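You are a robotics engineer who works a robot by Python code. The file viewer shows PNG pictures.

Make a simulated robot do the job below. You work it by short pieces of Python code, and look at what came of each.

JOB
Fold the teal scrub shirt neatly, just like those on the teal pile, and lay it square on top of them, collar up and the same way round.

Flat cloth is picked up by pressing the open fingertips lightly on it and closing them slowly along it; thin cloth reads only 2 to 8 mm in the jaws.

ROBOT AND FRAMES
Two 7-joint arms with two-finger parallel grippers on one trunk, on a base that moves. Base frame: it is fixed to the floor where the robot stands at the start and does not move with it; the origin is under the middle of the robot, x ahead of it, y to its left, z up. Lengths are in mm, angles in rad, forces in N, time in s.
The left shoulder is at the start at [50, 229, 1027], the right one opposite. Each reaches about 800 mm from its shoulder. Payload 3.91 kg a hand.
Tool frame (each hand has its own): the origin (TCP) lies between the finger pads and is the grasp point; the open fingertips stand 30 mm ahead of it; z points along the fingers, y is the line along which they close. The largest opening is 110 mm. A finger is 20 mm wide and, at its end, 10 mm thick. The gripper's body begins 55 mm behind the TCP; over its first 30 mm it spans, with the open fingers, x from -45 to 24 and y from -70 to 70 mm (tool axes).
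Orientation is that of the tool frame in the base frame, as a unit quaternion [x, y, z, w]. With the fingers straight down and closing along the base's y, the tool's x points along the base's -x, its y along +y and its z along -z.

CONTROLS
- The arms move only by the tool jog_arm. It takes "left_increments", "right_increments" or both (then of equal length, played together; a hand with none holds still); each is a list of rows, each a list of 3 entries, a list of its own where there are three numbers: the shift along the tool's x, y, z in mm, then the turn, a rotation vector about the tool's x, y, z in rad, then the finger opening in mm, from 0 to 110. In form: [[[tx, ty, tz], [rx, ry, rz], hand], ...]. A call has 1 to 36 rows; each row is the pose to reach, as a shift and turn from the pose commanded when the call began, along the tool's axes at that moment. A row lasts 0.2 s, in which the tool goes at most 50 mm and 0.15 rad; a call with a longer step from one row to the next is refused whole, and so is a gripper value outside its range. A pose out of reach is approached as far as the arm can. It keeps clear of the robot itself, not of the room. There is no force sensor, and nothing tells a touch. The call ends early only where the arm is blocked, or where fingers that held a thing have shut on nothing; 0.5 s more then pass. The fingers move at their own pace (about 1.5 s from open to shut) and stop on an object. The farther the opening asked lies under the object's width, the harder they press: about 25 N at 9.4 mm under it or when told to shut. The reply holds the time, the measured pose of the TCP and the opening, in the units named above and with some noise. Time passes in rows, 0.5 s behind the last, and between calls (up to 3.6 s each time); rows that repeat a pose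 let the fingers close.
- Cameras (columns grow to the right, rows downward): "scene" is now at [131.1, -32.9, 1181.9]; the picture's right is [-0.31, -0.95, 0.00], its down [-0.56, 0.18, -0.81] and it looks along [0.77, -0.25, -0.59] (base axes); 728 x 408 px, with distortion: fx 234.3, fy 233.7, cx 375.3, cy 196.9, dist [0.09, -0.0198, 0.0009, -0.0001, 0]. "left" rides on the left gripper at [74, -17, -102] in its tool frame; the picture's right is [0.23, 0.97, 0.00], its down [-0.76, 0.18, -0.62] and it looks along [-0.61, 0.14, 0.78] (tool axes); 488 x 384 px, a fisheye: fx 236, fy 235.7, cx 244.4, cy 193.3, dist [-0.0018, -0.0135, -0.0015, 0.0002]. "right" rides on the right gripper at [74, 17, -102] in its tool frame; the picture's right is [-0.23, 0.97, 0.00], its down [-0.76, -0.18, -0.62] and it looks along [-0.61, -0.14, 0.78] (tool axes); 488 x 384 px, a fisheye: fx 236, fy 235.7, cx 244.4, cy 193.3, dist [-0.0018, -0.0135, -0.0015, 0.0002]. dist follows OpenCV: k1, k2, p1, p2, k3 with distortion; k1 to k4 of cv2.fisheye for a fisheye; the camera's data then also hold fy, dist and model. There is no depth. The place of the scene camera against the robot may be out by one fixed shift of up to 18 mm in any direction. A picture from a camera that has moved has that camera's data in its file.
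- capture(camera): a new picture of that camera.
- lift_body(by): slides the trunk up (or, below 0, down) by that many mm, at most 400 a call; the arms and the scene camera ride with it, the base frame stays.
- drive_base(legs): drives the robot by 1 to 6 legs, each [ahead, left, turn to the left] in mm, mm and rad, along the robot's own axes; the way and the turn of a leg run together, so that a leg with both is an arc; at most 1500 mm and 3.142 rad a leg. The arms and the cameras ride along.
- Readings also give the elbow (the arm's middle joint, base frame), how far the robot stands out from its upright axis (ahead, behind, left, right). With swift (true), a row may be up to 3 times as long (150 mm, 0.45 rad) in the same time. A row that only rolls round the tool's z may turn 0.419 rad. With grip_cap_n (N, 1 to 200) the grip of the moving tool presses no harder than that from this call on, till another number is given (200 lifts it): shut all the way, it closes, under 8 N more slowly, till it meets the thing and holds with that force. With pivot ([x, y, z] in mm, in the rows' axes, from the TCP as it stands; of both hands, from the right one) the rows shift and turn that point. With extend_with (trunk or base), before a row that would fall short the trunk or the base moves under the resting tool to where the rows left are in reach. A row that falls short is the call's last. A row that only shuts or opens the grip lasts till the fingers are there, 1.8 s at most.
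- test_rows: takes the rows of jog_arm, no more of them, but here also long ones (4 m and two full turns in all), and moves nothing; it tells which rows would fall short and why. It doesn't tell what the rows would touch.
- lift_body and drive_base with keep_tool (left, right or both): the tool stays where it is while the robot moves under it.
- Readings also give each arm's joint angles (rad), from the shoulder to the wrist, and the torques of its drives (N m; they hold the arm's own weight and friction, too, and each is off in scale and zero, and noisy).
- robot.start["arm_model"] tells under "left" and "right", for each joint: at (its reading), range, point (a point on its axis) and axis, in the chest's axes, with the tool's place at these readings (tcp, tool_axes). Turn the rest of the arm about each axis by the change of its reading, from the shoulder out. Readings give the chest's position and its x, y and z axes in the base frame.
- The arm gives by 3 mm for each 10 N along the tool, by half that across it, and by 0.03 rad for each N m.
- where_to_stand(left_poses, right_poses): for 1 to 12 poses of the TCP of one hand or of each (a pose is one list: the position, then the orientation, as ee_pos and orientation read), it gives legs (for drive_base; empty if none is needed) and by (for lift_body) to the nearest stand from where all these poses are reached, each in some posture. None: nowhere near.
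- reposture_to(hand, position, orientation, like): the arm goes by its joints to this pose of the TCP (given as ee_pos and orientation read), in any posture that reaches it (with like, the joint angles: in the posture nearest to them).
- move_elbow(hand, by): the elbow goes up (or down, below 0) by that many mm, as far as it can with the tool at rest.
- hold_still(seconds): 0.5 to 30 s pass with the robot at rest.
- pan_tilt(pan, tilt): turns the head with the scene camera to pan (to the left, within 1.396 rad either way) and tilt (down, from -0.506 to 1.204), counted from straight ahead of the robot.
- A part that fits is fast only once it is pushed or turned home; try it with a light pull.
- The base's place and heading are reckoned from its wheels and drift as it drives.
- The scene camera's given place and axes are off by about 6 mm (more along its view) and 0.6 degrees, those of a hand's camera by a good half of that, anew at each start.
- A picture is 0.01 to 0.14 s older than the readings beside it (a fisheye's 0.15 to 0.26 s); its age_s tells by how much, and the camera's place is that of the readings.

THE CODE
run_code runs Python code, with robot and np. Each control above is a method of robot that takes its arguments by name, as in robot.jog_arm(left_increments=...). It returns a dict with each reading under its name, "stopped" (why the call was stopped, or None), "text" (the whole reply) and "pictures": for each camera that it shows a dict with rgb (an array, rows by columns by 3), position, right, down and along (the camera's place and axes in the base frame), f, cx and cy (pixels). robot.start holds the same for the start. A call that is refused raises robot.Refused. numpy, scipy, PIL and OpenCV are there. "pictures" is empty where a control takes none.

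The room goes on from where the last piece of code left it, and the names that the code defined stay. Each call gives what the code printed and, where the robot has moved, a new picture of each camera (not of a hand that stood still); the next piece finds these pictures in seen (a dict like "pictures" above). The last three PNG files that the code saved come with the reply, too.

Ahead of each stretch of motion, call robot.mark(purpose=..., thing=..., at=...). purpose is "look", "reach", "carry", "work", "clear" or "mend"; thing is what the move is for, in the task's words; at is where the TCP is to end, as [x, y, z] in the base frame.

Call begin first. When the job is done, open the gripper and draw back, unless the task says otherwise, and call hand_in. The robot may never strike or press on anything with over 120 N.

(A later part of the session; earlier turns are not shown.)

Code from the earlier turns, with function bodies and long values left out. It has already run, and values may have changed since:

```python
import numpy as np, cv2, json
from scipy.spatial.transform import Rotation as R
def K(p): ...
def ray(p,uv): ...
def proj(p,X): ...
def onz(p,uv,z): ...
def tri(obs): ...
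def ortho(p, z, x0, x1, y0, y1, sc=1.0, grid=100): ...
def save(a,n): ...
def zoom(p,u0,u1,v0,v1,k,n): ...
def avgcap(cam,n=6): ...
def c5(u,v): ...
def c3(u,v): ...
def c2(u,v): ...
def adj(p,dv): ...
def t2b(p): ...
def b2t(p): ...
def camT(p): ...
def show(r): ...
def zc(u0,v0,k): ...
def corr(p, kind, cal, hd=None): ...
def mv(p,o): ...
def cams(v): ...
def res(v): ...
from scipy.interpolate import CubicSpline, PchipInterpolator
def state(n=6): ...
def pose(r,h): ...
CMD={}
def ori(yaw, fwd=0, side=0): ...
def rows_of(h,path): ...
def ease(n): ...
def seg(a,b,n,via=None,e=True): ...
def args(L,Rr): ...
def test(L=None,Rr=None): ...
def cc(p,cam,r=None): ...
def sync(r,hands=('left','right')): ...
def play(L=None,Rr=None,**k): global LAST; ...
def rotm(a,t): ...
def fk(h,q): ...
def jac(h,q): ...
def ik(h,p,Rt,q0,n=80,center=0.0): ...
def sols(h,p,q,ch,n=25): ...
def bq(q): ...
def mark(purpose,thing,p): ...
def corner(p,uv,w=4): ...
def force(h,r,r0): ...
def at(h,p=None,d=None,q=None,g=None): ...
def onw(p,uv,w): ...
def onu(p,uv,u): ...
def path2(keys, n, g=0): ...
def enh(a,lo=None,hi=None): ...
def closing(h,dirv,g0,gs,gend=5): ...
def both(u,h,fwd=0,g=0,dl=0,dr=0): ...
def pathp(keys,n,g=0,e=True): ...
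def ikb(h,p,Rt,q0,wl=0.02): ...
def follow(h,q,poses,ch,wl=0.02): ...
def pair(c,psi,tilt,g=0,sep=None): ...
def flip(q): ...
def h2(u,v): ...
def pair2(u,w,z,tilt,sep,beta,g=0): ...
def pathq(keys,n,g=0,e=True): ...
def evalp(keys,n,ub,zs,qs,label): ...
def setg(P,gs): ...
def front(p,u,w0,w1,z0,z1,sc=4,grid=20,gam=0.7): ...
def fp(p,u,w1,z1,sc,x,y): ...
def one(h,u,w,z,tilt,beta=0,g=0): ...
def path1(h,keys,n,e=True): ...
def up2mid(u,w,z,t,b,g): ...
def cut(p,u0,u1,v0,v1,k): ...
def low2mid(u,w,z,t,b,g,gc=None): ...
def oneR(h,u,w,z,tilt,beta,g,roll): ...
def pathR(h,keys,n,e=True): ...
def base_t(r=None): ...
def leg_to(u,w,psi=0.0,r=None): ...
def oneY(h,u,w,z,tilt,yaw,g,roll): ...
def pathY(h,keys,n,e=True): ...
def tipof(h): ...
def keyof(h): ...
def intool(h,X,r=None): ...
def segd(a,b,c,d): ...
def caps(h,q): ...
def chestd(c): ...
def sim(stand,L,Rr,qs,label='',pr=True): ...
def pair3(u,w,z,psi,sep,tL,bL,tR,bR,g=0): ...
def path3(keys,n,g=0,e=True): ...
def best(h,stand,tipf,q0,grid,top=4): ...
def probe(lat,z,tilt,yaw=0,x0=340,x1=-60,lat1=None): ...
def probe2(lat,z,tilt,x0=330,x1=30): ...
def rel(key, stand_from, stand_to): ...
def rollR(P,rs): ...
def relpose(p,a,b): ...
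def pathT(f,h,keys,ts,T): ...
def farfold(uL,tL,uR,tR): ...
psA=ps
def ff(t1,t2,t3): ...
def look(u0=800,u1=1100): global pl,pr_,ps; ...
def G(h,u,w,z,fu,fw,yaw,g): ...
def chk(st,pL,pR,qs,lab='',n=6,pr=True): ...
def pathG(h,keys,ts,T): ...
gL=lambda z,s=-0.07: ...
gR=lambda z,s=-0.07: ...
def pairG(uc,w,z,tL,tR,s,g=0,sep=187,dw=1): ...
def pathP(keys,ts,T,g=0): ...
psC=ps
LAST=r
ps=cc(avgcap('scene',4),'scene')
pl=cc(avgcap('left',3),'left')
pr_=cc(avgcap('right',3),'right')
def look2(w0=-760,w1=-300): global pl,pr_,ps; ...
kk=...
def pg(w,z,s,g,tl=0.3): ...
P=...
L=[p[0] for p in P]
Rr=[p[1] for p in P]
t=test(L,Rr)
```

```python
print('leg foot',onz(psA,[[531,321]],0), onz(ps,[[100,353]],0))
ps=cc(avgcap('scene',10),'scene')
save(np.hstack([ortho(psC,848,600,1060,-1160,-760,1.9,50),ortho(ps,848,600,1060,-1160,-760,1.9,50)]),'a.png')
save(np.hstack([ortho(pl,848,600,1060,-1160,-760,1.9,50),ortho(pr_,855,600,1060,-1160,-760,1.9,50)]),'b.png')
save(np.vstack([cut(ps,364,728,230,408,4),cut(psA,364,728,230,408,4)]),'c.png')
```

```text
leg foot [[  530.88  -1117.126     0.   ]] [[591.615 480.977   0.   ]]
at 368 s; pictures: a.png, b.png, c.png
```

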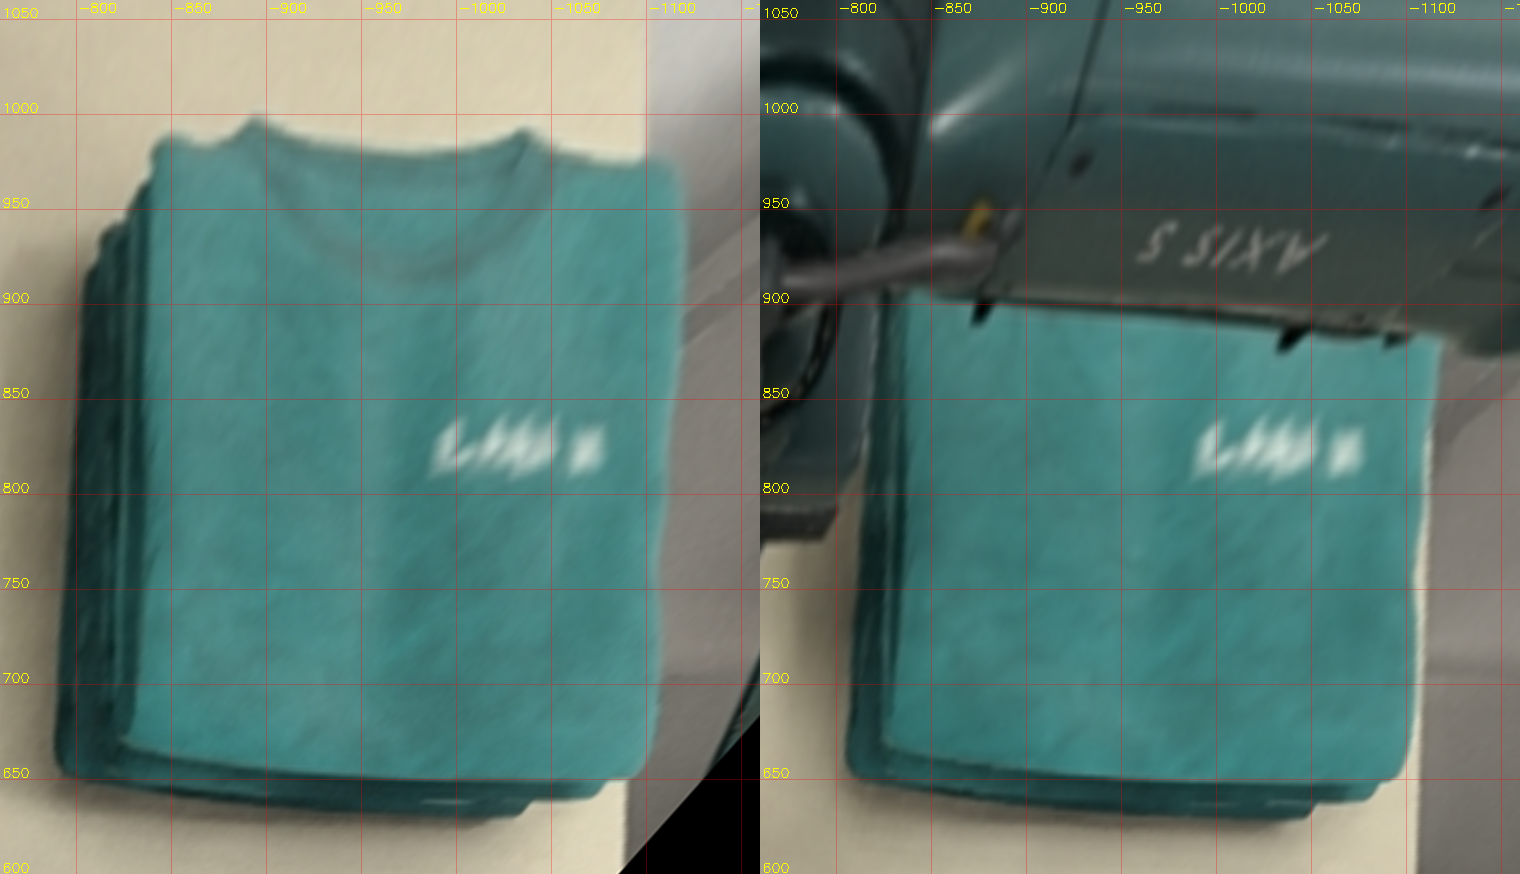

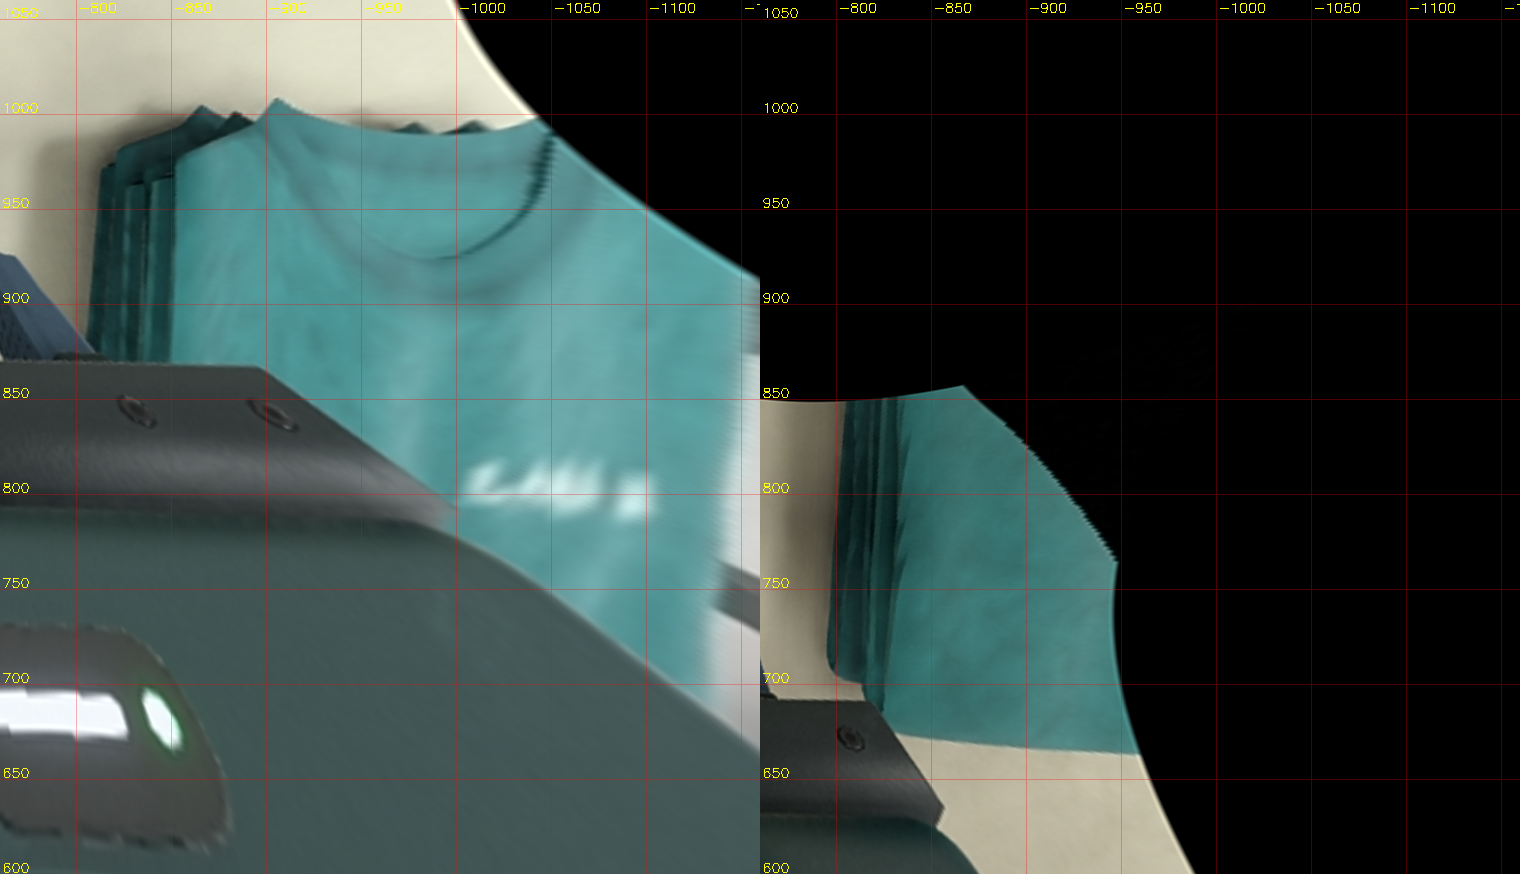

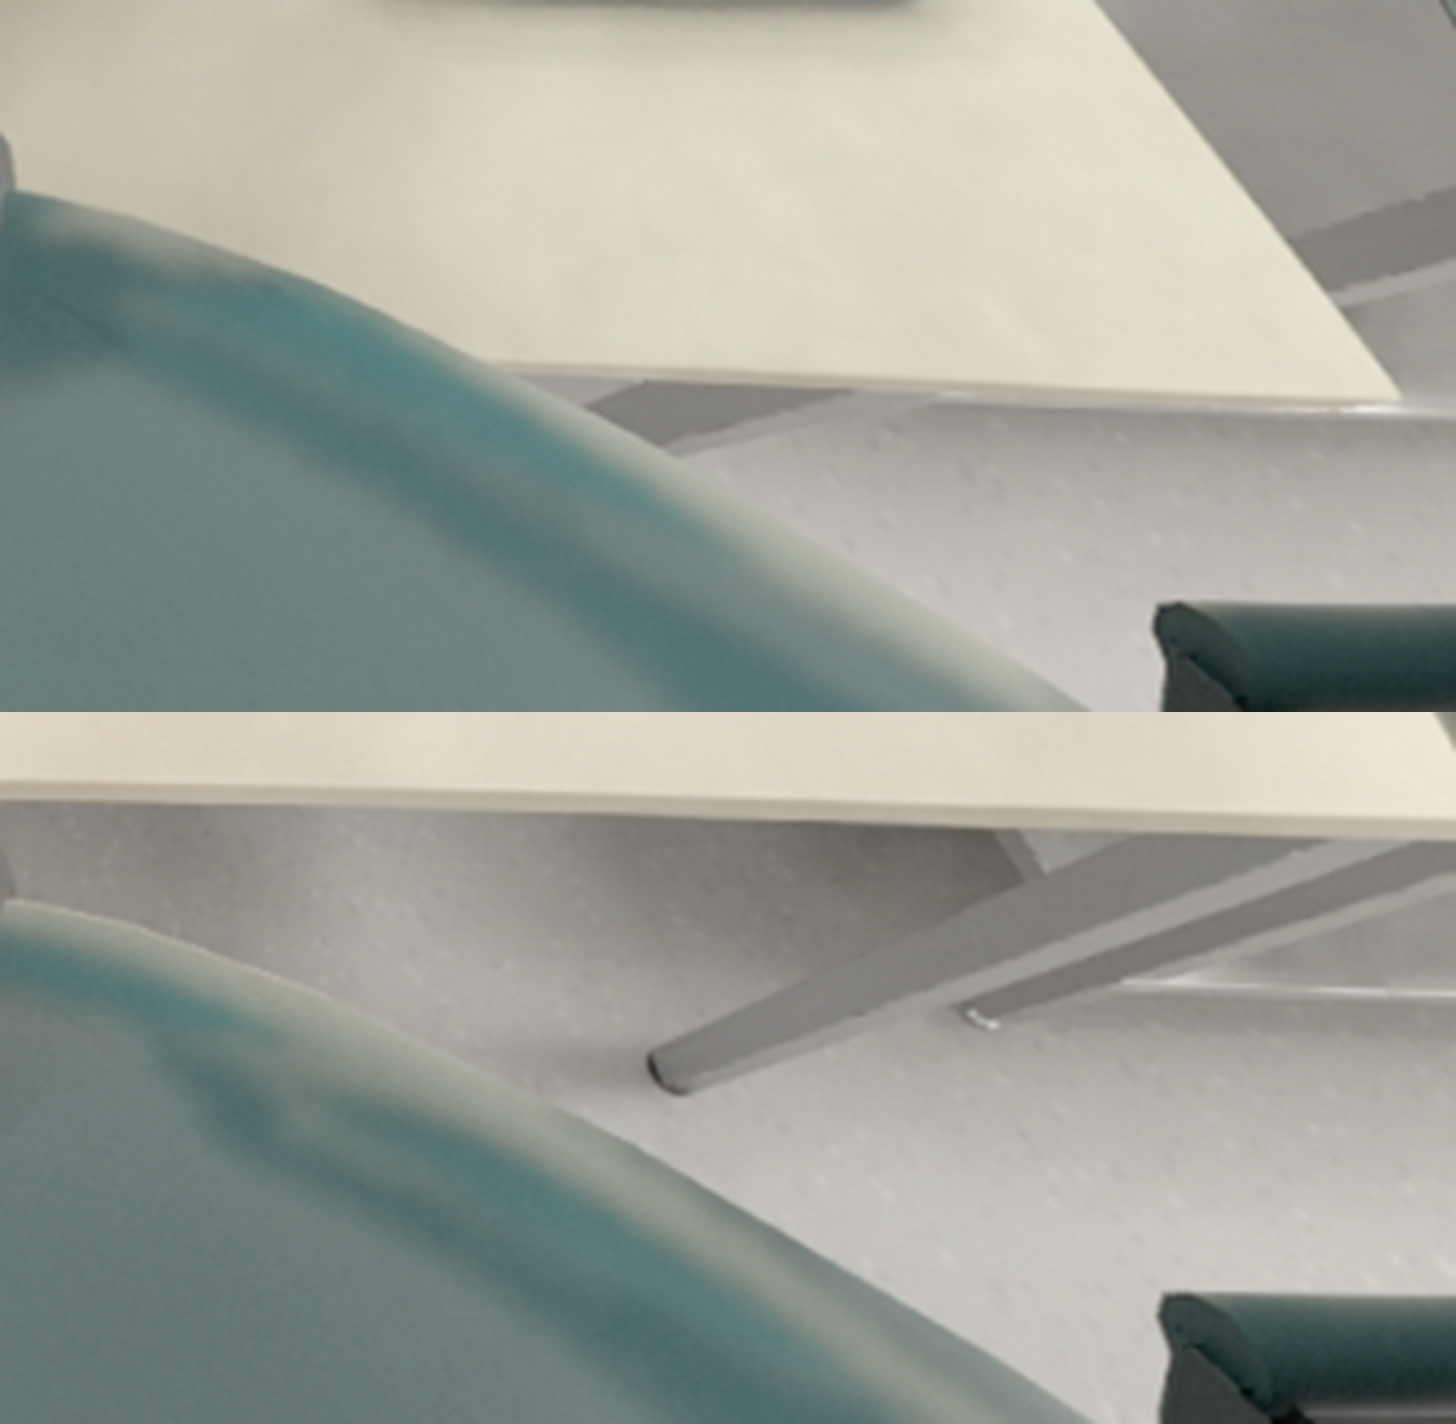

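```python
def PP(u,w,z,yaw,tL,tR,s,g=0,sep=178):
    Rz=R.from_euler('z',yaw);d=Rz.apply([sep/2,0,0])
    return G('left',u+d[0],w+d[1],z,tL,s,yaw,g),G('right',u-d[0],w-d[1],z,tR,s,yaw,g)
def pathPP(keys,ts,T,g=0):
    f=PchipInterpolator(np.array(ts,float),np.array(keys,float));P=[PP(*f(t),g=g) for t in T];return [p[0] for p in P],[p[1] for p in P]
Y=np.pi/2-0.064
qs={h:LAST[h+'_joint angles'] for h in('left','right')};st0=(*base_t(),1090);print(st0)
a=PP(846,-628,805,0,0.12,0.28,0.02)
q1=sim(st0,seg(CMD['left'],a[0],5),seg(CMD['right'],a[1],5),qs,'pinch')[0]
for st in((305,-765,-0.035),(290,-720,-0.3),(280,-740,-0.3),(222,-965,-0.035)):
  for tl,tr,tf in((0.0,0.15,0.4),(-0.15,0.0,0.45),(-0.2,-0.1,0.55)):
    e=rel((625,-962,1095,Y),st,st0[:3])
    k1=[(846,-628,805,0,0.12,0.28,0.02),(838,-615,900,0.03,0.15,0.3,0),(800,-620,1040,0.25,0.2,0.3,0),(730,-680,1100,0.85,0.12,0.25,-0.15),(e[0],e[1],1095,e[3],tl,tr,-0.3)]
    L,Rr=pathPP(k1,[0,.15,.42,.7,1],ease(24));q2=sim(st0,L,Rr,q1,f'{st} {tl} {tr} {tf}\n  up ')[0]
    k2=[(625,-962,1095,Y,tl,tr,-0.3),(700,-965,1082,Y,tl,tr,-0.3),(790,-970,1045,Y,tl,tr,-0.3),(865,-974,965,Y,tl,tr,-0.32),(922,-978,875,Y,tl,tr,-tf),(965,-980,875,Y,tl,tr,-tf-0.1)]
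    L,Rr=pathPP(k2,[0,.2,.42,.66,.9,1],ease(20));q3=sim((*st,1090),L,Rr,q2,'  lay')[0]
```

```text
(np.float64(311.475822036978), np.float64(-636.0690703739562), -0.031, 1090)
pinch err 0 mg (np.float64(0.27), 'l', 2, 0) q4min 0.68 arms 29 chest 156 zmin 861 [1.5, -0.0, -1.6, 0.7, -1.7, 1.4, 0.8] [1.6, 0.2, -1.8, 1.8, -1.9, 1.4, 1.6]
(305, -765, -0.035) 0.0 0.15 0.4
  up  err 0 mg (np.float64(0.14), 'l', 7, 23) q4min 0.73 arms 41 chest 26 zmin 877 [2.8, -0.1, -2.0, 1.6, -0.6, 1.2, 2.9] [2.5, 1.3, -1.7, 2.2, -1.1, 1.7, -0.5]
  lay err 2 mg (np.float64(0.0), 'l', 2, 19) q4min 0.34 arms 55 chest 32 zmin 904 [1.5, -0.4, -1.6, 0.3, -1.9, 1.2, 2.4] [1.6, 0.8, -1.7, 1.3, -1.7, 1.0, -1.0]
(305, -765, -0.035) -0.15 0.0 0.45
  up  err 0 mg (np.float64(0.13), 'l', 1, 23) q4min 0.73 arms 41 chest 31 zmin 877 [2.8, -0.0, -2.0, 1.8, -0.5, 1.0, 2.9] [2.6, 1.2, -1.8, 2.2, -1.1, 1.8, -0.5]
  lay err 0 mg (np.float64(0.15), 'l', 1, 0) q4min 0.68 arms 52 chest 36 zmin 900 [1.5, -0.2, -1.6, 0.7, -2.0, 1.1, 2.6] [1.6, 0.8, -1.7, 1.3, -1.9, 1.0, -0.8]
(305, -765, -0.035) -0.2 -0.1 0.55
  up  err 0 mg (np.float64(0.13), 'l', 1, 23) q4min 0.73 arms 41 chest 33 zmin 877 [2.8, 0.0, -2.0, 1.8, -0.5, 0.9, 2.9] [2.6, 1.1, -1.9, 2.2, -1.1, 1.8, -0.5]
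  lay err 0 mg (np.float64(0.13), 'l', 7, 16) q4min 0.87 arms 42 chest 38 zmin 890 [1.4, -0.1, -1.3, 0.9, -2.3, 1.1, 2.7] [1.6, 0.8, -1.8, 1.4, -2.1, 1.0, -0.7]
(290, -720, -0.3) 0.0 0.15 0.4
  up  err 0 mg (np.float64(0.08), 'l', 7, 23) q4min 0.73 arms 41 chest 41 zmin 877 [2.9, -0.1, -2.2, 1.6, -0.5, 1.2, 2.9] [2.3, 1.0, -1.8, 1.9, -1.1, 1.6, -0.8]
  lay err 0 mg (np.float64(0.1), 'l', 7, 0) q4min 0.54 arms 55 chest 46 zmin 904 [1.6, -0.0, -1.7, 0.7, -1.9, 1.2, 2.6] [1.6, 0.2, -1.6, 0.5, -1.4, 1.0, -1.5]
(290, -720, -0.3) -0.15 0.0 0.45
  up  err 0 mg (np.float64(0.06), 'l', 7, 23) q4min 0.73 arms 41 chest 46 zmin 877 [2.9, -0.0, -2.2, 1.8, -0.5, 1.0, 2.9] [2.4, 1.0, -1.8, 2.0, -1.2, 1.6, -0.8]
  lay err 0 mg (np.float64(0.08), 'l', 7, 0) q4min 0.72 arms 52 chest 51 zmin 900 [1.5, 0.1, -1.5, 0.9, -2.1, 1.2, 2.7] [1.6, 0.2, -1.7, 0.7, -1.6, 1.0, -1.3]
(290, -720, -0.3) -0.2 -0.1 0.55
  up  err 0 mg (np.float64(0.05), 'l', 7, 23) q4min 0.73 arms 41 chest 46 zmin 877 [2.9, 0.0, -2.2, 1.8, -0.5, 0.9, 2.9] [2.5, 0.9, -1.9, 2.0, -1.2, 1.6, -0.8]
  lay err 4 mg (np.float64(0.0), 'l', 7, 15) q4min 0.91 arms 42 chest 52 zmin 892 [1.9, -0.1, -2.6, 1.0, -1.3, 0.6, 3.0] [1.6, 0.3, -1.7, 0.9, -1.9, 0.9, -1.1]
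(280, -740, -0.3) 0.0 0.15 0.4
  up  err 0 mg (np.float64(0.09), 'l', 7, 23) q4min 0.73 arms 41 chest 51 zmin 877 [2.9, -0.0, -2.2, 1.7, -0.5, 1.2, 2.9] [2.3, 1.0, -1.7, 1.9, -1.1, 1.5, -0.8]
  lay err 0 mg (np.float64(0.11), 'l', 7, 0) q4min 0.44 arms 55 chest 56 zmin 904 [1.6, 0.0, -1.7, 0.7, -1.9, 1.2, 2.6] [1.6, 0.1, -1.6, 0.4, -1.4, 1.0, -1.5]
(280, -740, -0.3) -0.15 0.0 0.45
  up  err 0 mg (np.float64(0.06), 'l', 7, 23) q4min 0.73 arms 41 chest 55 zmin 877 [2.9, 0.1, -2.2, 1.8, -0.5, 1.0, 2.9] [2.4, 0.9, -1.8, 1.9, -1.2, 1.6, -0.8]
  lay err 0 mg (np.float64(0.08), 'l', 7, 0) q4min 0.64 arms 52 chest 61 zmin 900 [1.4, 0.1, -1.4, 0.9, -2.2, 1.2, 2.7] [1.6, 0.2, -1.7, 0.6, -1.6, 1.0, -1.3]
(280, -740, -0.3) -0.2 -0.1 0.55
  up  err 0 mg (np.float64(0.06), 'l', 7, 23) q4min 0.73 arms 41 chest 56 zmin 877 [2.9, 0.1, -2.2, 1.8, -0.5, 0.9, 2.9] [2.4, 0.8, -1.8, 2.0, -1.2, 1.6, -0.8]
  lay err 0 mg (np.float64(0.0), 'l', 7, 15) q4min 0.85 arms 42 chest 62 zmin 890 [1.3, 0.2, -1.2, 1.1, -2.5, 1.3, 2.7] [1.6, 0.2, -1.7, 0.8, -1.8, 0.9, -1.1]
(222, -965, -0.035) 0.0 0.15 0.4
  up  err 0 mg (np.float64(0.29), 'l', 7, 23) q4min 0.73 arms 41 chest 91 zmin 877 [2.6, 0.5, -2.0, 1.9, -1.0, 1.3, 2.7] [2.3, 0.6, -1.7, 1.9, -1.1, 1.4, -0.2]
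  lay err 0 mg (np.float64(0.31), 'l', 7, 0) q4min 0.44 arms 55 chest 132 zmin 904 [1.6, 0.0, -1.7, 0.4, -1.7, 1.1, 2.0] [1.6, 0.1, -1.7, 0.6, -1.6, 1.0, -1.0]
(222, -965, -0.035) -0.15 0.0 0.45
  up  err 0 mg (np.float64(0.29), 'l', 7, 23) q4min 0.73 arms 41 chest 91 zmin 877 [2.6, 0.6, -2.0, 2.0, -1.0, 1.2, 2.7] [2.4, 0.5, -1.8, 1.9, -1.1, 1.5, -0.2]
  lay err 0 mg (np.float64(0.31), 'l', 7, 0) q4min 0.58 arms 52 chest 130 zmin 900 [1.6, 0.2, -1.7, 0.7, -1.6, 0.9, 2.1] [1.6, 0.0, -1.7, 0.6, -1.8, 1.0, -0.9]
(222, -965, -0.035) -0.2 -0.1 0.55
  up  err 0 mg (np.float64(0.3), 'l', 7, 23) q4min 0.73 arms 41 chest 91 zmin 877 [2.6, 0.7, -2.0, 2.0, -1.0, 1.2, 2.7] [2.4, 0.4, -1.8, 1.8, -1.1, 1.6, -0.2]
  lay err 0 mg (np.float64(0.32), 'l', 7, 0) q4min 0.72 arms 42 chest 128 zmin 890 [1.6, 0.3, -1.7, 0.8, -1.8, 0.8, 2.3] [1.6, 0.0, -1.8, 0.7, -1.9, 1.0, -0.7]
at 368 s; pictures: none, as the robot has not moved
```

```python
print(robot.start.get('stands out'));print(robot.start['text'][:1500])
q=ori(np.pi/2,0);pc=dict(pl);pc['position']=np.array([562.9,-146.2,836])+q.apply([74,-17,-102]);pc['right']=q.apply([0.23,0.97,0]);pc['down']=q.apply([-0.76,0.18,-0.62]);pc['along']=q.apply([-0.61,0.14,0.78])
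for z in(60,150,250): print(z,(onz(pc,[[350,42],[385,57],[462,108],[385,8]],z)-[201,-399,0]).round())
for st,cz in(((305,-765,-0.035),1170),((250,-770,-0.035),1090),((250,-770,-0.035),1150),((200,-860,-0.035),1090),((200,-900,-0.035),1090)):
  for tl,tr,tf in((-0.1,0.05,0.48),):
    k2=[(625,-962,1095,Y,tl,tr,-0.3),(700,-965,1082,Y,tl,tr,-0.3),(790,-970,1045,Y,tl,tr,-0.3),(865,-974,965,Y,tl,tr,-0.34),(922,-978,875,Y,tl,tr,-tf),(965,-980,875,Y,tl,tr,-tf-0.1)]
    L,Rr=pathPP(k2,[0,.2,.42,.66,.9,1],ease(20));q3=sim((*st,cz),L,Rr,{'left':[2.4,0.3,-1.9,1.8,-1.0,1.2,2.6],'right':[2.2,0.9,-1.7,2,-1.1,1.5,-0.4]},f'{st} {cz}  lay')[0]
```

```text
[540.0, 300.0, 360.0, 550.0]
time: 0.0
left_ee_pos: [495.7, 106.8, 1123.4]
left_orientation: [0.004, 1.0, 0.001, 0.0]
left_gripper_width: 110.0
left_joint angles: [2.442, 0.211, -2.176, 1.079, -0.679, 1.719, -2.485]
left_joint torques: [13.32, -0.28, 3.77, -3.7, -0.09, 0.12, 0.06]
left_elbow: [256.0, 278.0, 1254.1]
right_ee_pos: [358.9, -319.2, 1041.2]
right_orientation: [-0.001, 1.0, 0.003, 0.003]
right_gripper_width: 110.0
right_joint angles: [-0.188, 2.183, 0.541, 1.93, -0.902, 1.599, -2.541]
right_joint torques: [5.99, 6.88, 4.66, -3.64, 0.0, 0.0, 0.01]
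right_elbow: [102.0, -477.0, 1206.9]
trunk travel left (down, up): [-247.0, 256.0]
robot x, y, heading: [4.0, -1.0, 0.002]
stands out: [540.0, 300.0, 360.0, 550.0]
chest position: [0.0, 0.0, 1027.1]
chest axes: [[1.0, 0.0, 0.0], [0.0, 1.0, 0.0], [0.0, 0.0, 1.0]]
head pan, tilt: [-0.312, 0.627]
60 [[   6.   78.   60.]
 [-160.   67.   60.]
 [-752.   48.   60.]
 [ -92. -136.   60.]]
150 [[  44.   88.  150.]
 [-105.   78.  150.]
 [-636.   62.  150.]
 [ -44. -104.  150.]]
250 [[  86.  100.  250.]
 [ -44.   91.  250.]
 [-507.   77.  250.]
 [  10.  -68.  250.]]
(305, -765, -0.035) 1170  lay err 0 mg (np.float64(0.12), 'l', 2, 19) q4min 0.54 arms 53 chest 11 zmin 897 [1.3, -0.3, -1.5, 0.5, -2.2, 1.0, 2.6] [1.4, 0.8, -1.7, 1.3, -2.0, 0.8, -0.8]
(250, -770, -0.035) 1090  lay err 19 mg (np.float64(0.0), 'l', 2, 17) q4min 0.19 arms 54 chest 65 zmin 896 [1.5, -0.4, -1.6, 0.2, -1.9, 1.0, 2.3] [1.6, 0.6, -1.7, 1.0, -1.8, 0.9, -1.0]
(250, -770, -0.035) 1150  lay err 25 mg (np.float64(0.0), 'l', 2, 16) q4min 0.18 arms 54 chest 51 zmin 898 [1.4, -0.4, -1.6, 0.2, -2.0, 0.9, 2.3] [1.5, 0.6, -1.7, 1.0, -1.8, 0.9, -1.0]
(200, -860, -0.035) 1090  lay err 24 mg (np.float64(0.1), 'l', 4, 19) q4min 0.13 arms 54 chest 126 zmin 896 [1.5, -0.3, -1.7, 0.1, -1.6, 0.9, 2.0] [1.6, 0.2, -1.7, 0.6, -1.7, 1.0, -1.1]
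(200, -900, -0.035) 1090  lay err 12 mg (np.float64(0.1), 'l', 4, 19) q4min 0.14 arms 53 chest 142 zmin 896 [1.5, -0.2, -1.7, 0.1, -1.6, 0.9, 2.0] [1.6, 0.1, -1.7, 0.5, -1.7, 1.0, -1.0]
at 368 s; pictures: none, as the robot has not moved
```

```python
stP=(305,-770,-0.035)
def relk(k): 
    e=rel(k[:4],stP,st0[:3]);return (*e,*k[4:])
def rows_cont(h,path):
    rows=rows_of(h,path);prev=np.zeros(3)
    for r_ in rows:
        v=np.array(r_[1]);n_=np.linalg.norm(v)
        if n_>1e-6:
            v2=v*(1-2*np.pi/n_)
            if np.linalg.norm(v2-prev)<np.linalg.norm(v-prev): v=v2
        r_[1]=v.round(4).tolist();prev=v
    return rows
for tl,tr,t0,tf in((-0.1,0.05,0.15,0.45),(-0.1,0.05,0.3,0.45),(0.0,0.12,0.05,0.45)):
    k2=[(632,-962,1088,Y,tl,tr,-t0),(700,-965,1078,Y,tl,tr,-t0),(790,-970,1042,Y,tl,tr,-0.25),(865,-974,965,Y,tl,tr,-0.34),(922,-978,875,Y,tl,tr,-tf),(965,-980,875,Y,tl-0.05,tr-0.05,-tf-0.1)]
    e=relk(k2[0])
    k1=[(846,-628,805,0,0.12,0.28,0.02),(838,-615,900,0.03,0.15,0.3,0),(800,-620,1030,0.25,0.2,0.3,0),(730,-690,1090,0.85,0.12,0.25,-t0/2),e]
    L1,R1=pathPP(k1,[0,.15,.42,.7,1],np.arange(0,15)/14)
    L2,R2=pathPP([relk(k) for k in k2],[0,.2,.42,.66,.9,1],np.arange(1,16)/15)
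    print(tl,tr,t0,tf);o=sim(st0,L1+L2,R1+R2,qs);t=test(L1+L2,R1+R2)
```

```text
-0.1 0.05 0.15 0.45
 err 0 mg (np.float64(0.22), 'l', 2, 29) q4min 0.68 arms 41 chest 57 zmin 861 [1.5, -0.2, -1.7, 0.7, -1.9, 1.1, 2.6] [1.7, 0.7, -1.8, 1.3, -1.8, 1.0, -0.8]
every row is in reach
-0.1 0.05 0.3 0.45
 err 0 mg (np.float64(0.14), 'l', 7, 14) q4min 0.68 arms 41 chest 33 zmin 861 [1.5, -0.2, -1.7, 0.7, -1.9, 1.1, 2.6] [1.7, 0.7, -1.8, 1.3, -1.8, 1.0, -0.8]
every row is in reach
0.0 0.12 0.05 0.45
 err 0 mg (np.float64(0.14), 'l', 2, 29) q4min 0.59 arms 41 chest 63 zmin 861 [1.5, -0.3, -1.6, 0.6, -2.0, 1.1, 2.5] [1.6, 0.8, -1.8, 1.3, -1.8, 1.0, -0.8]
every row is in reach
at 368 s; pictures: scene
```

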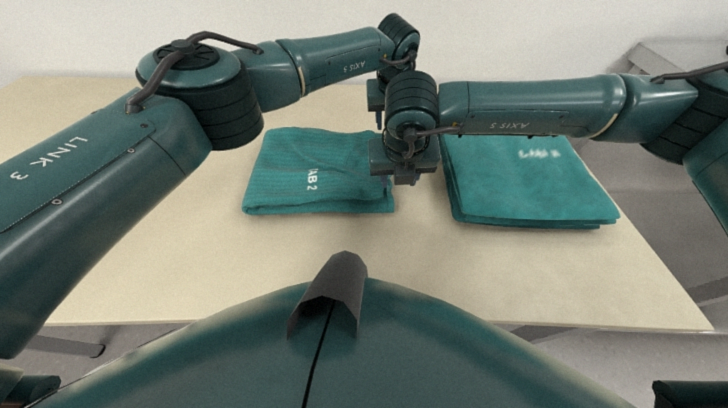

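```python
a=PP(846,-656,840,0,0.13,0.28,0.06,68);b_=PP(846,-656,812,0,0.12,0.27,0.07,68)
L=seg(CMD['left'],a[0],5,via=[(CMD['left'][0]+a[0][0])/2+[0,0,5]]);Rr=seg(CMD['right'],a[1],5,via=[(CMD['right'][0]+a[1][0])/2+[0,0,5]])
t=test(L+[b_[0]],Rr+[b_[1]])
if 'every row' in t['text']:
    mark('reach','folded teal scrub shirt: its collar end, all layers',b_[0][0])
    r0=play(L,Rr);look2();plD,prD=pl,pr_
```

```text
every row is in reach
stopped None t 369.2 base [216.3, -674.4, -0.176] chest [214.8, -674.3, 1090.3] out [710.0, 300.0, 300.0, 370.0]
left [ 930.9 -658.6  869.4] z [ 0.13  0.06 -0.99] y [ 0.   -1.   -0.06] w 68.2 q [ 1.54 -0.16 -1.67  0.53 -1.63  1.43  0.74] el [ 668. -487. 1079.]
right [ 748.9 -657.7  876.3] z [ 0.27  0.06 -0.96] y [ 0.02 -1.   -0.06] w 67.8 q [ 1.46  0.35 -1.55  1.85 -1.95  1.49  1.47] el [ 645. -965. 1057.]
at 369 s; pictures: scene, right, left, a.png, b.png, c.png
```

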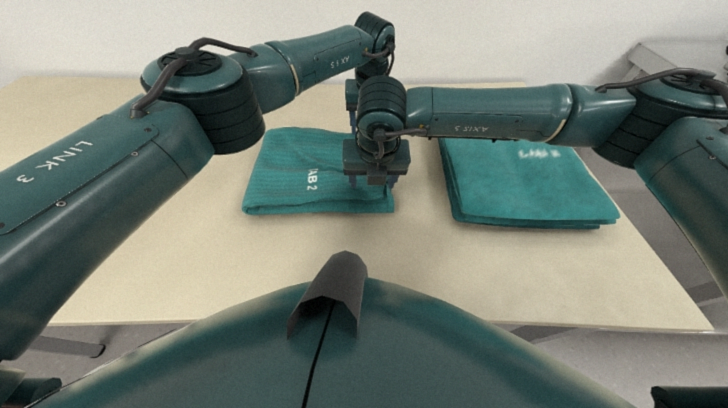

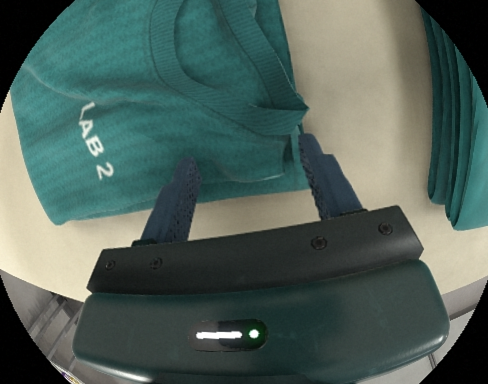

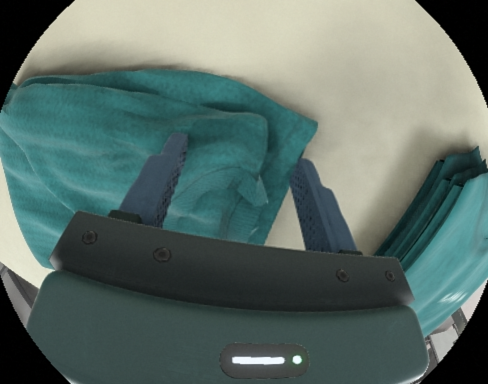

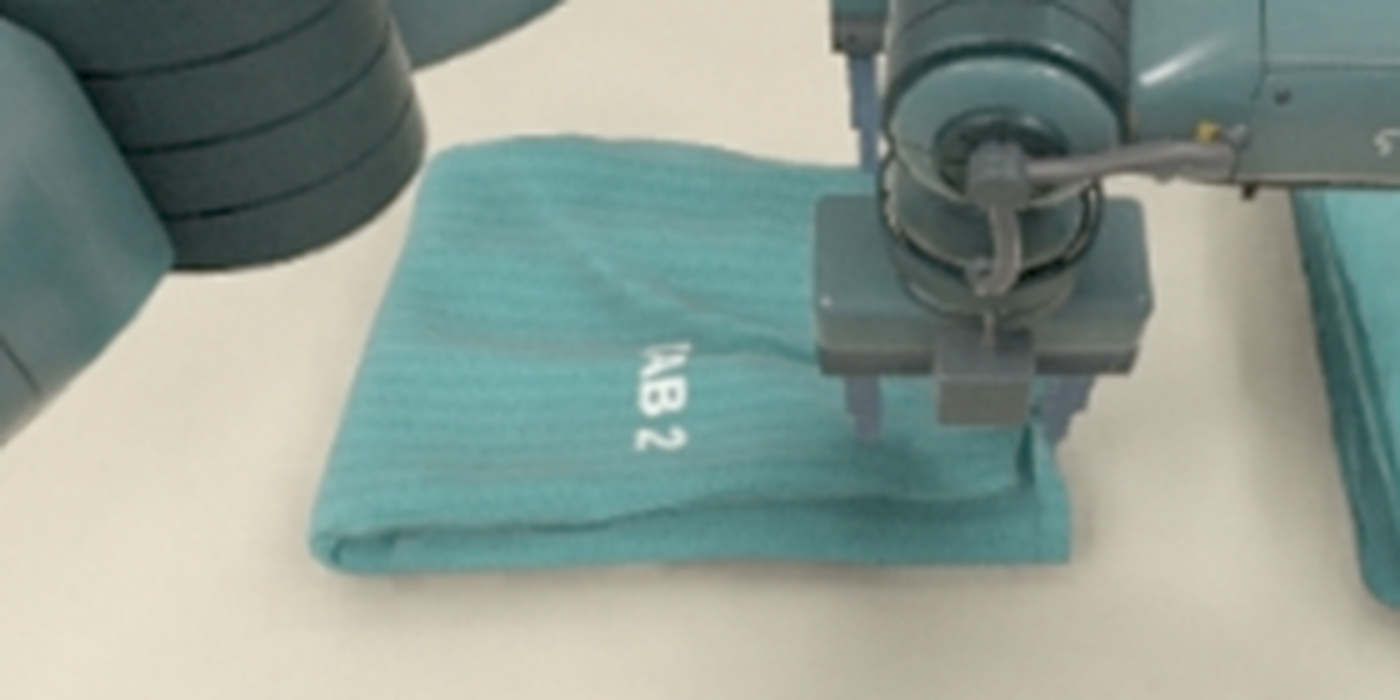

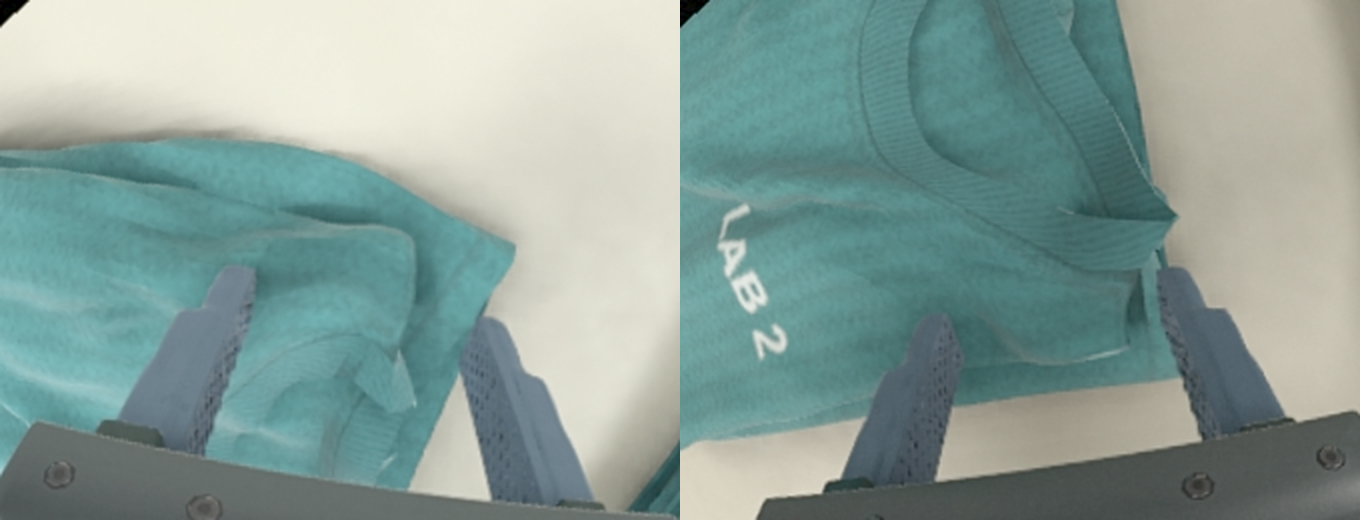

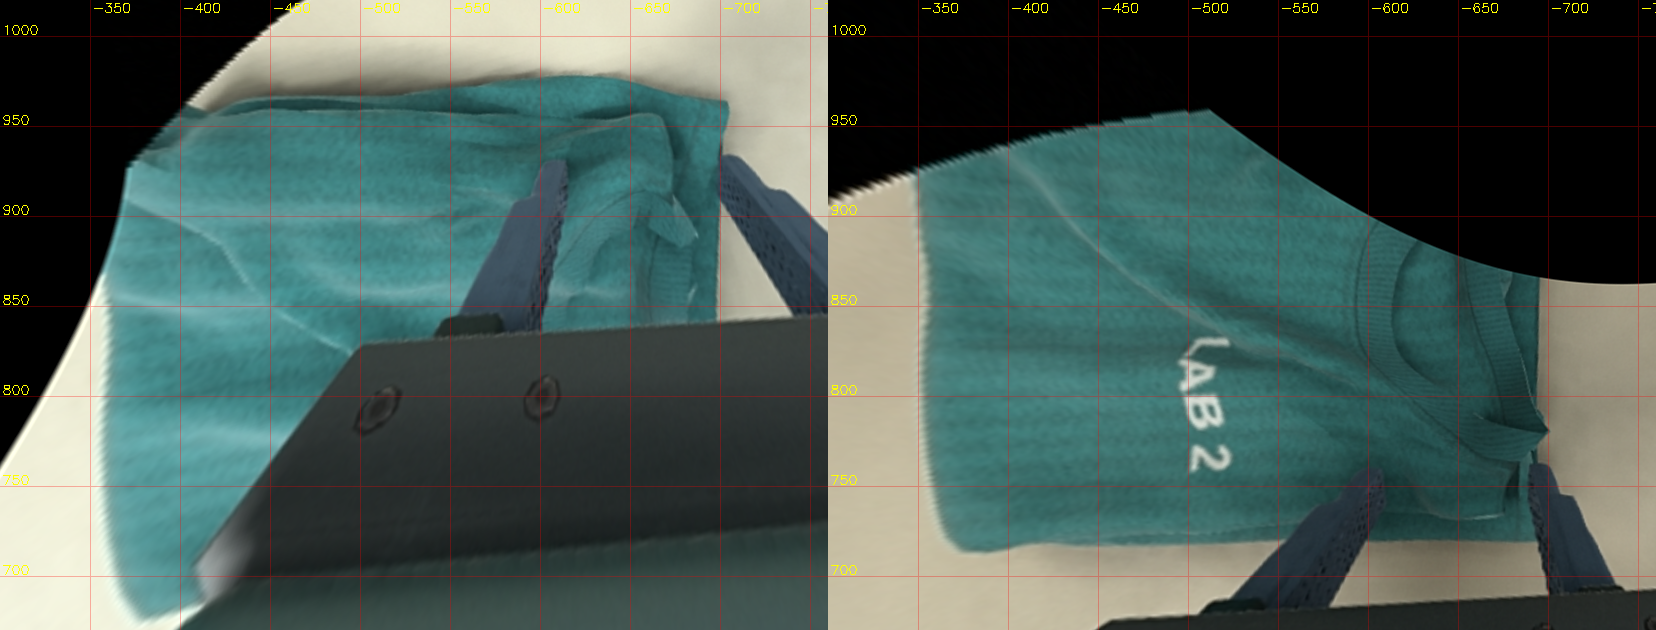

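```python
def pn(z,g=68,s=0.07,dw=0):
    return G('left',934,-654+dw,z,0.12,s,0,g),G('right',757,-651+dw,z,0.27,s,0,g)
a=pn(811);L=seg(CMD['left'],a[0],4)+[pn(807)[0],pn(804.5)[0]];Rr=seg(CMD['right'],a[1],4)+[pn(807)[1],pn(804.5)[1]]
t=test(L,Rr)
if 'every row' in t['text']:
    r=play(L,Rr);print(force('left',r,r0),force('right',r,r0),CMD['left'][0],CMD['right'][0]);look2()
```

```text
every row is in reach
stopped None t 371.0 base [216.3, -674.4, -0.176] chest [214.3, -674.1, 1090.4] out [710.0, 300.0, 300.0, 360.0]
left [ 930.3 -656.2  836.4] z [ 0.13  0.07 -0.99] y [ 0.   -1.   -0.07] w 68.1 q [ 1.48 -0.18 -1.69  0.47 -1.65  1.39  0.71] el [ 665. -495. 1061.]
right [ 749.1 -653.1  842.4] z [ 0.27  0.07 -0.96] y [ 0.02 -1.   -0.07] w 68.0 q [ 1.4   0.34 -1.59  1.82 -2.01  1.44  1.46] el [ 644. -961. 1038.]
[0.  0.5 4.2] [ 1.3 -0.9  2.3] [ 930.417 -656.098  834.211] [ 749.018 -653.098  840.642]
at 371 s; pictures: scene, right, left, a.png, b.png, c.png
```

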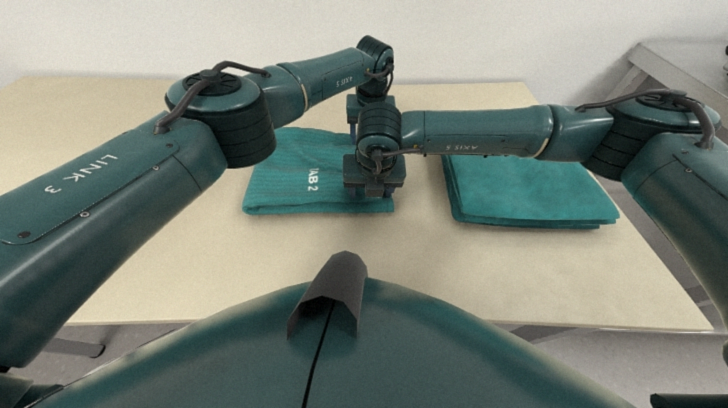

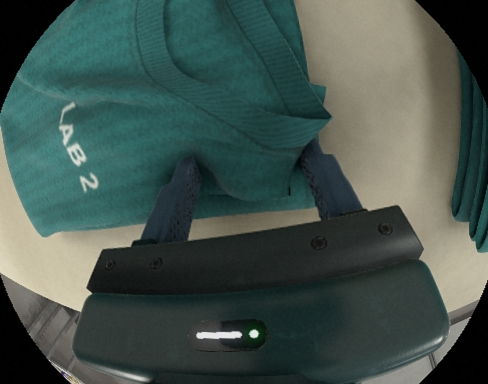

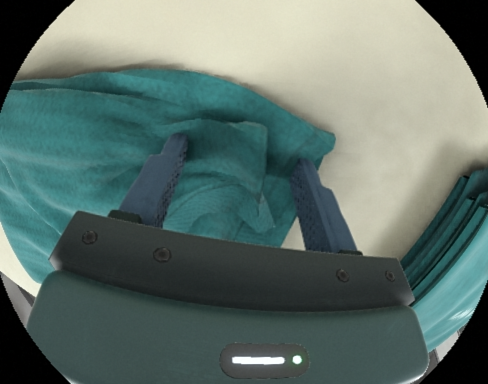

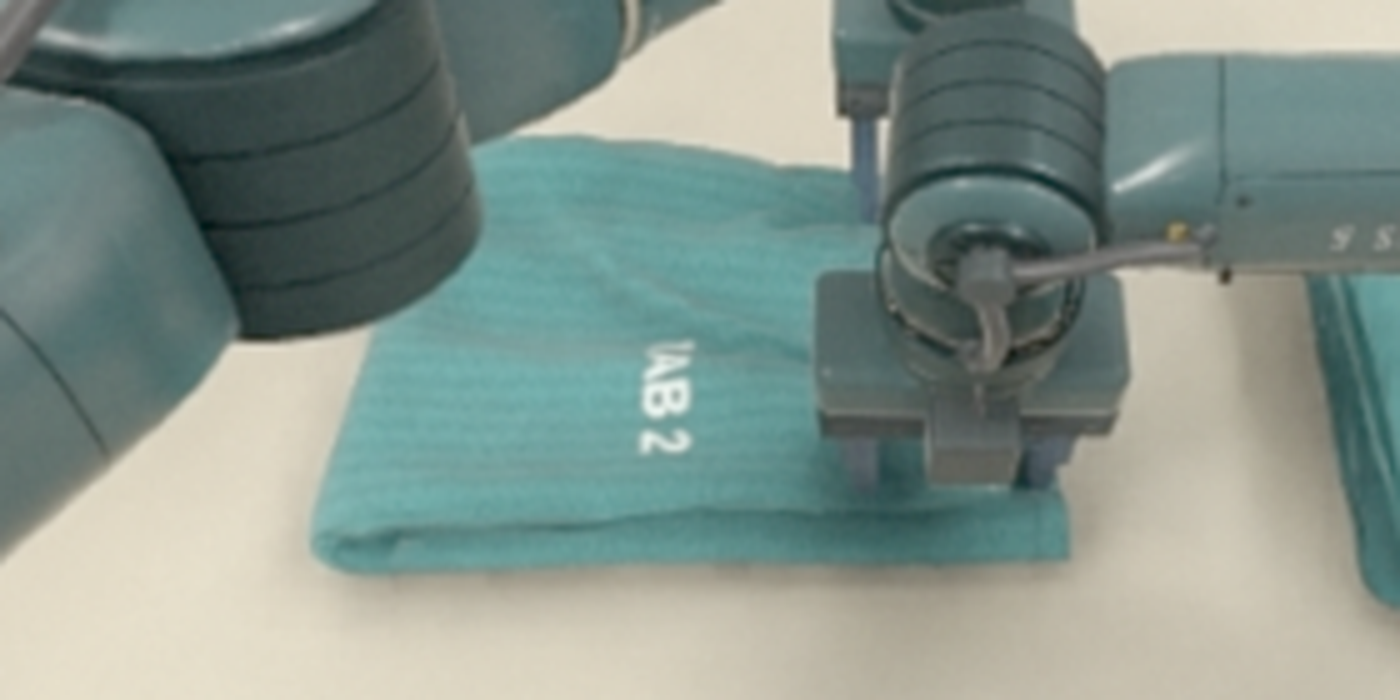

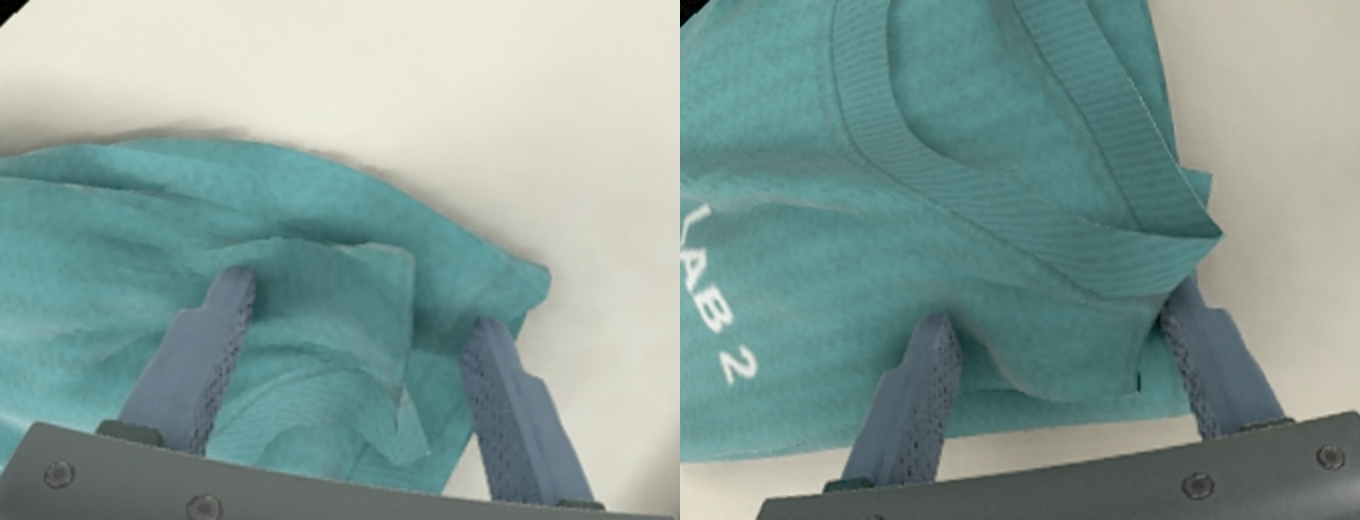

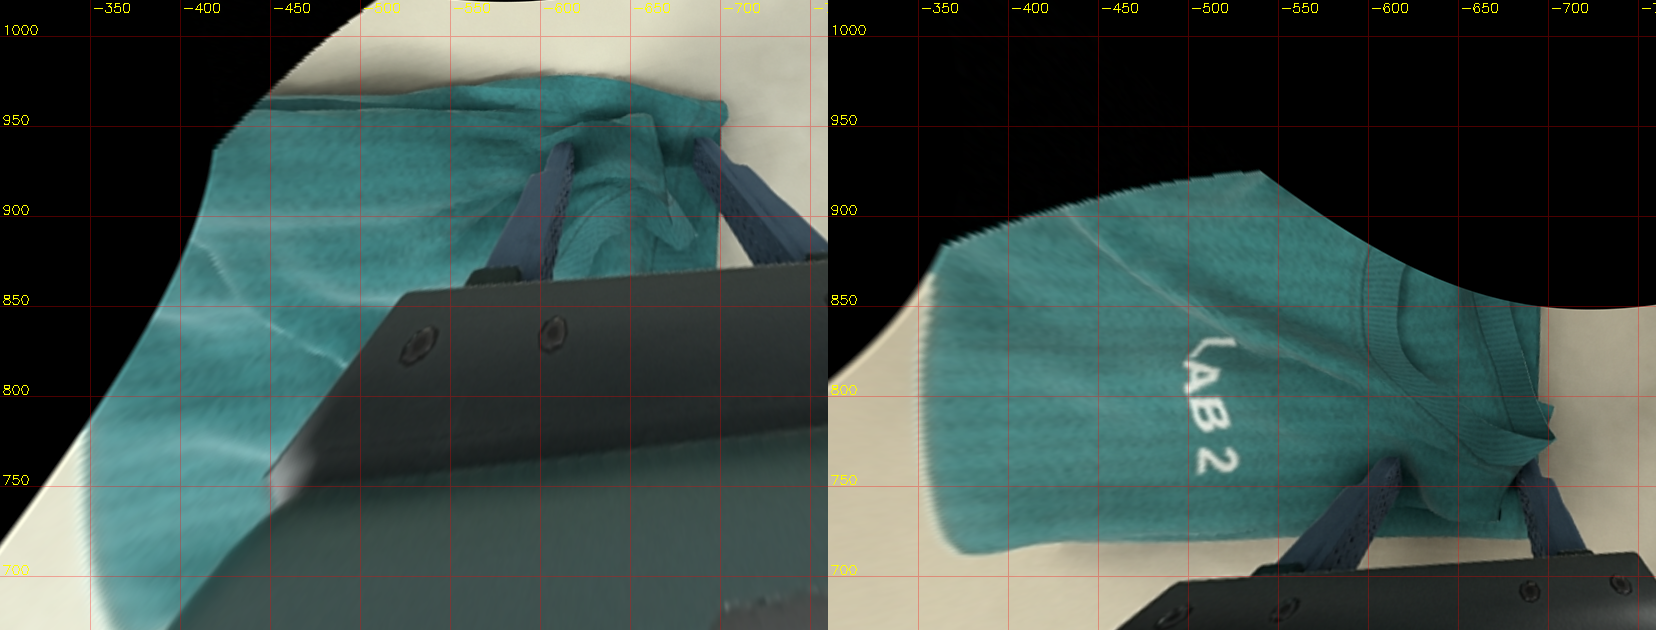

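```python
P=[pn(802,68,0.085)]
for g in(62,55,48,41,34,27,20,13,6,0,0):
    ge=max(g,12);s=min(5.8/ge,0.15);P.append(pn(804.9-ge*s/2-(68-ge)*0.025,g,s,(68-ge)/2))
L=[p[0] for p in P];Rr=[p[1] for p in P]
t=test(L,Rr)
if 'every row' in t['text']:
    r=play(L,Rr);print(force('left',r,r0),force('right',r,r0),CMD['left'][0],CMD['right'][0]);look2()
```

```text
every row is in reach
stopped None t 374.2 base [216.3, -674.4, -0.176] chest [213.5, -674.3, 1090.3] out [710.0, 300.0, 300.0, 360.0]
left [ 930.5 -632.1  836.6] z [ 0.12  0.15 -0.98] y [ 0.01 -0.99 -0.15] w 11.2 q [ 1.49 -0.15 -1.73  0.5  -1.67  1.44  0.72] el [ 667. -486. 1062.]
right [ 749.7 -627.8  842.4] z [ 0.27  0.16 -0.95] y [ 0.04 -0.99 -0.15] w 11.7 q [ 1.37  0.31 -1.56  1.8  -2.03  1.37  1.46] el [ 644. -953. 1030.]
[-3.  -1.1  9.4] [2.6 0.  5.6] [ 930.449 -630.483  832.05 ] [ 749.088 -627.483  838.488]
at 374 s; pictures: scene, right, left, a.png, b.png, c.png
```

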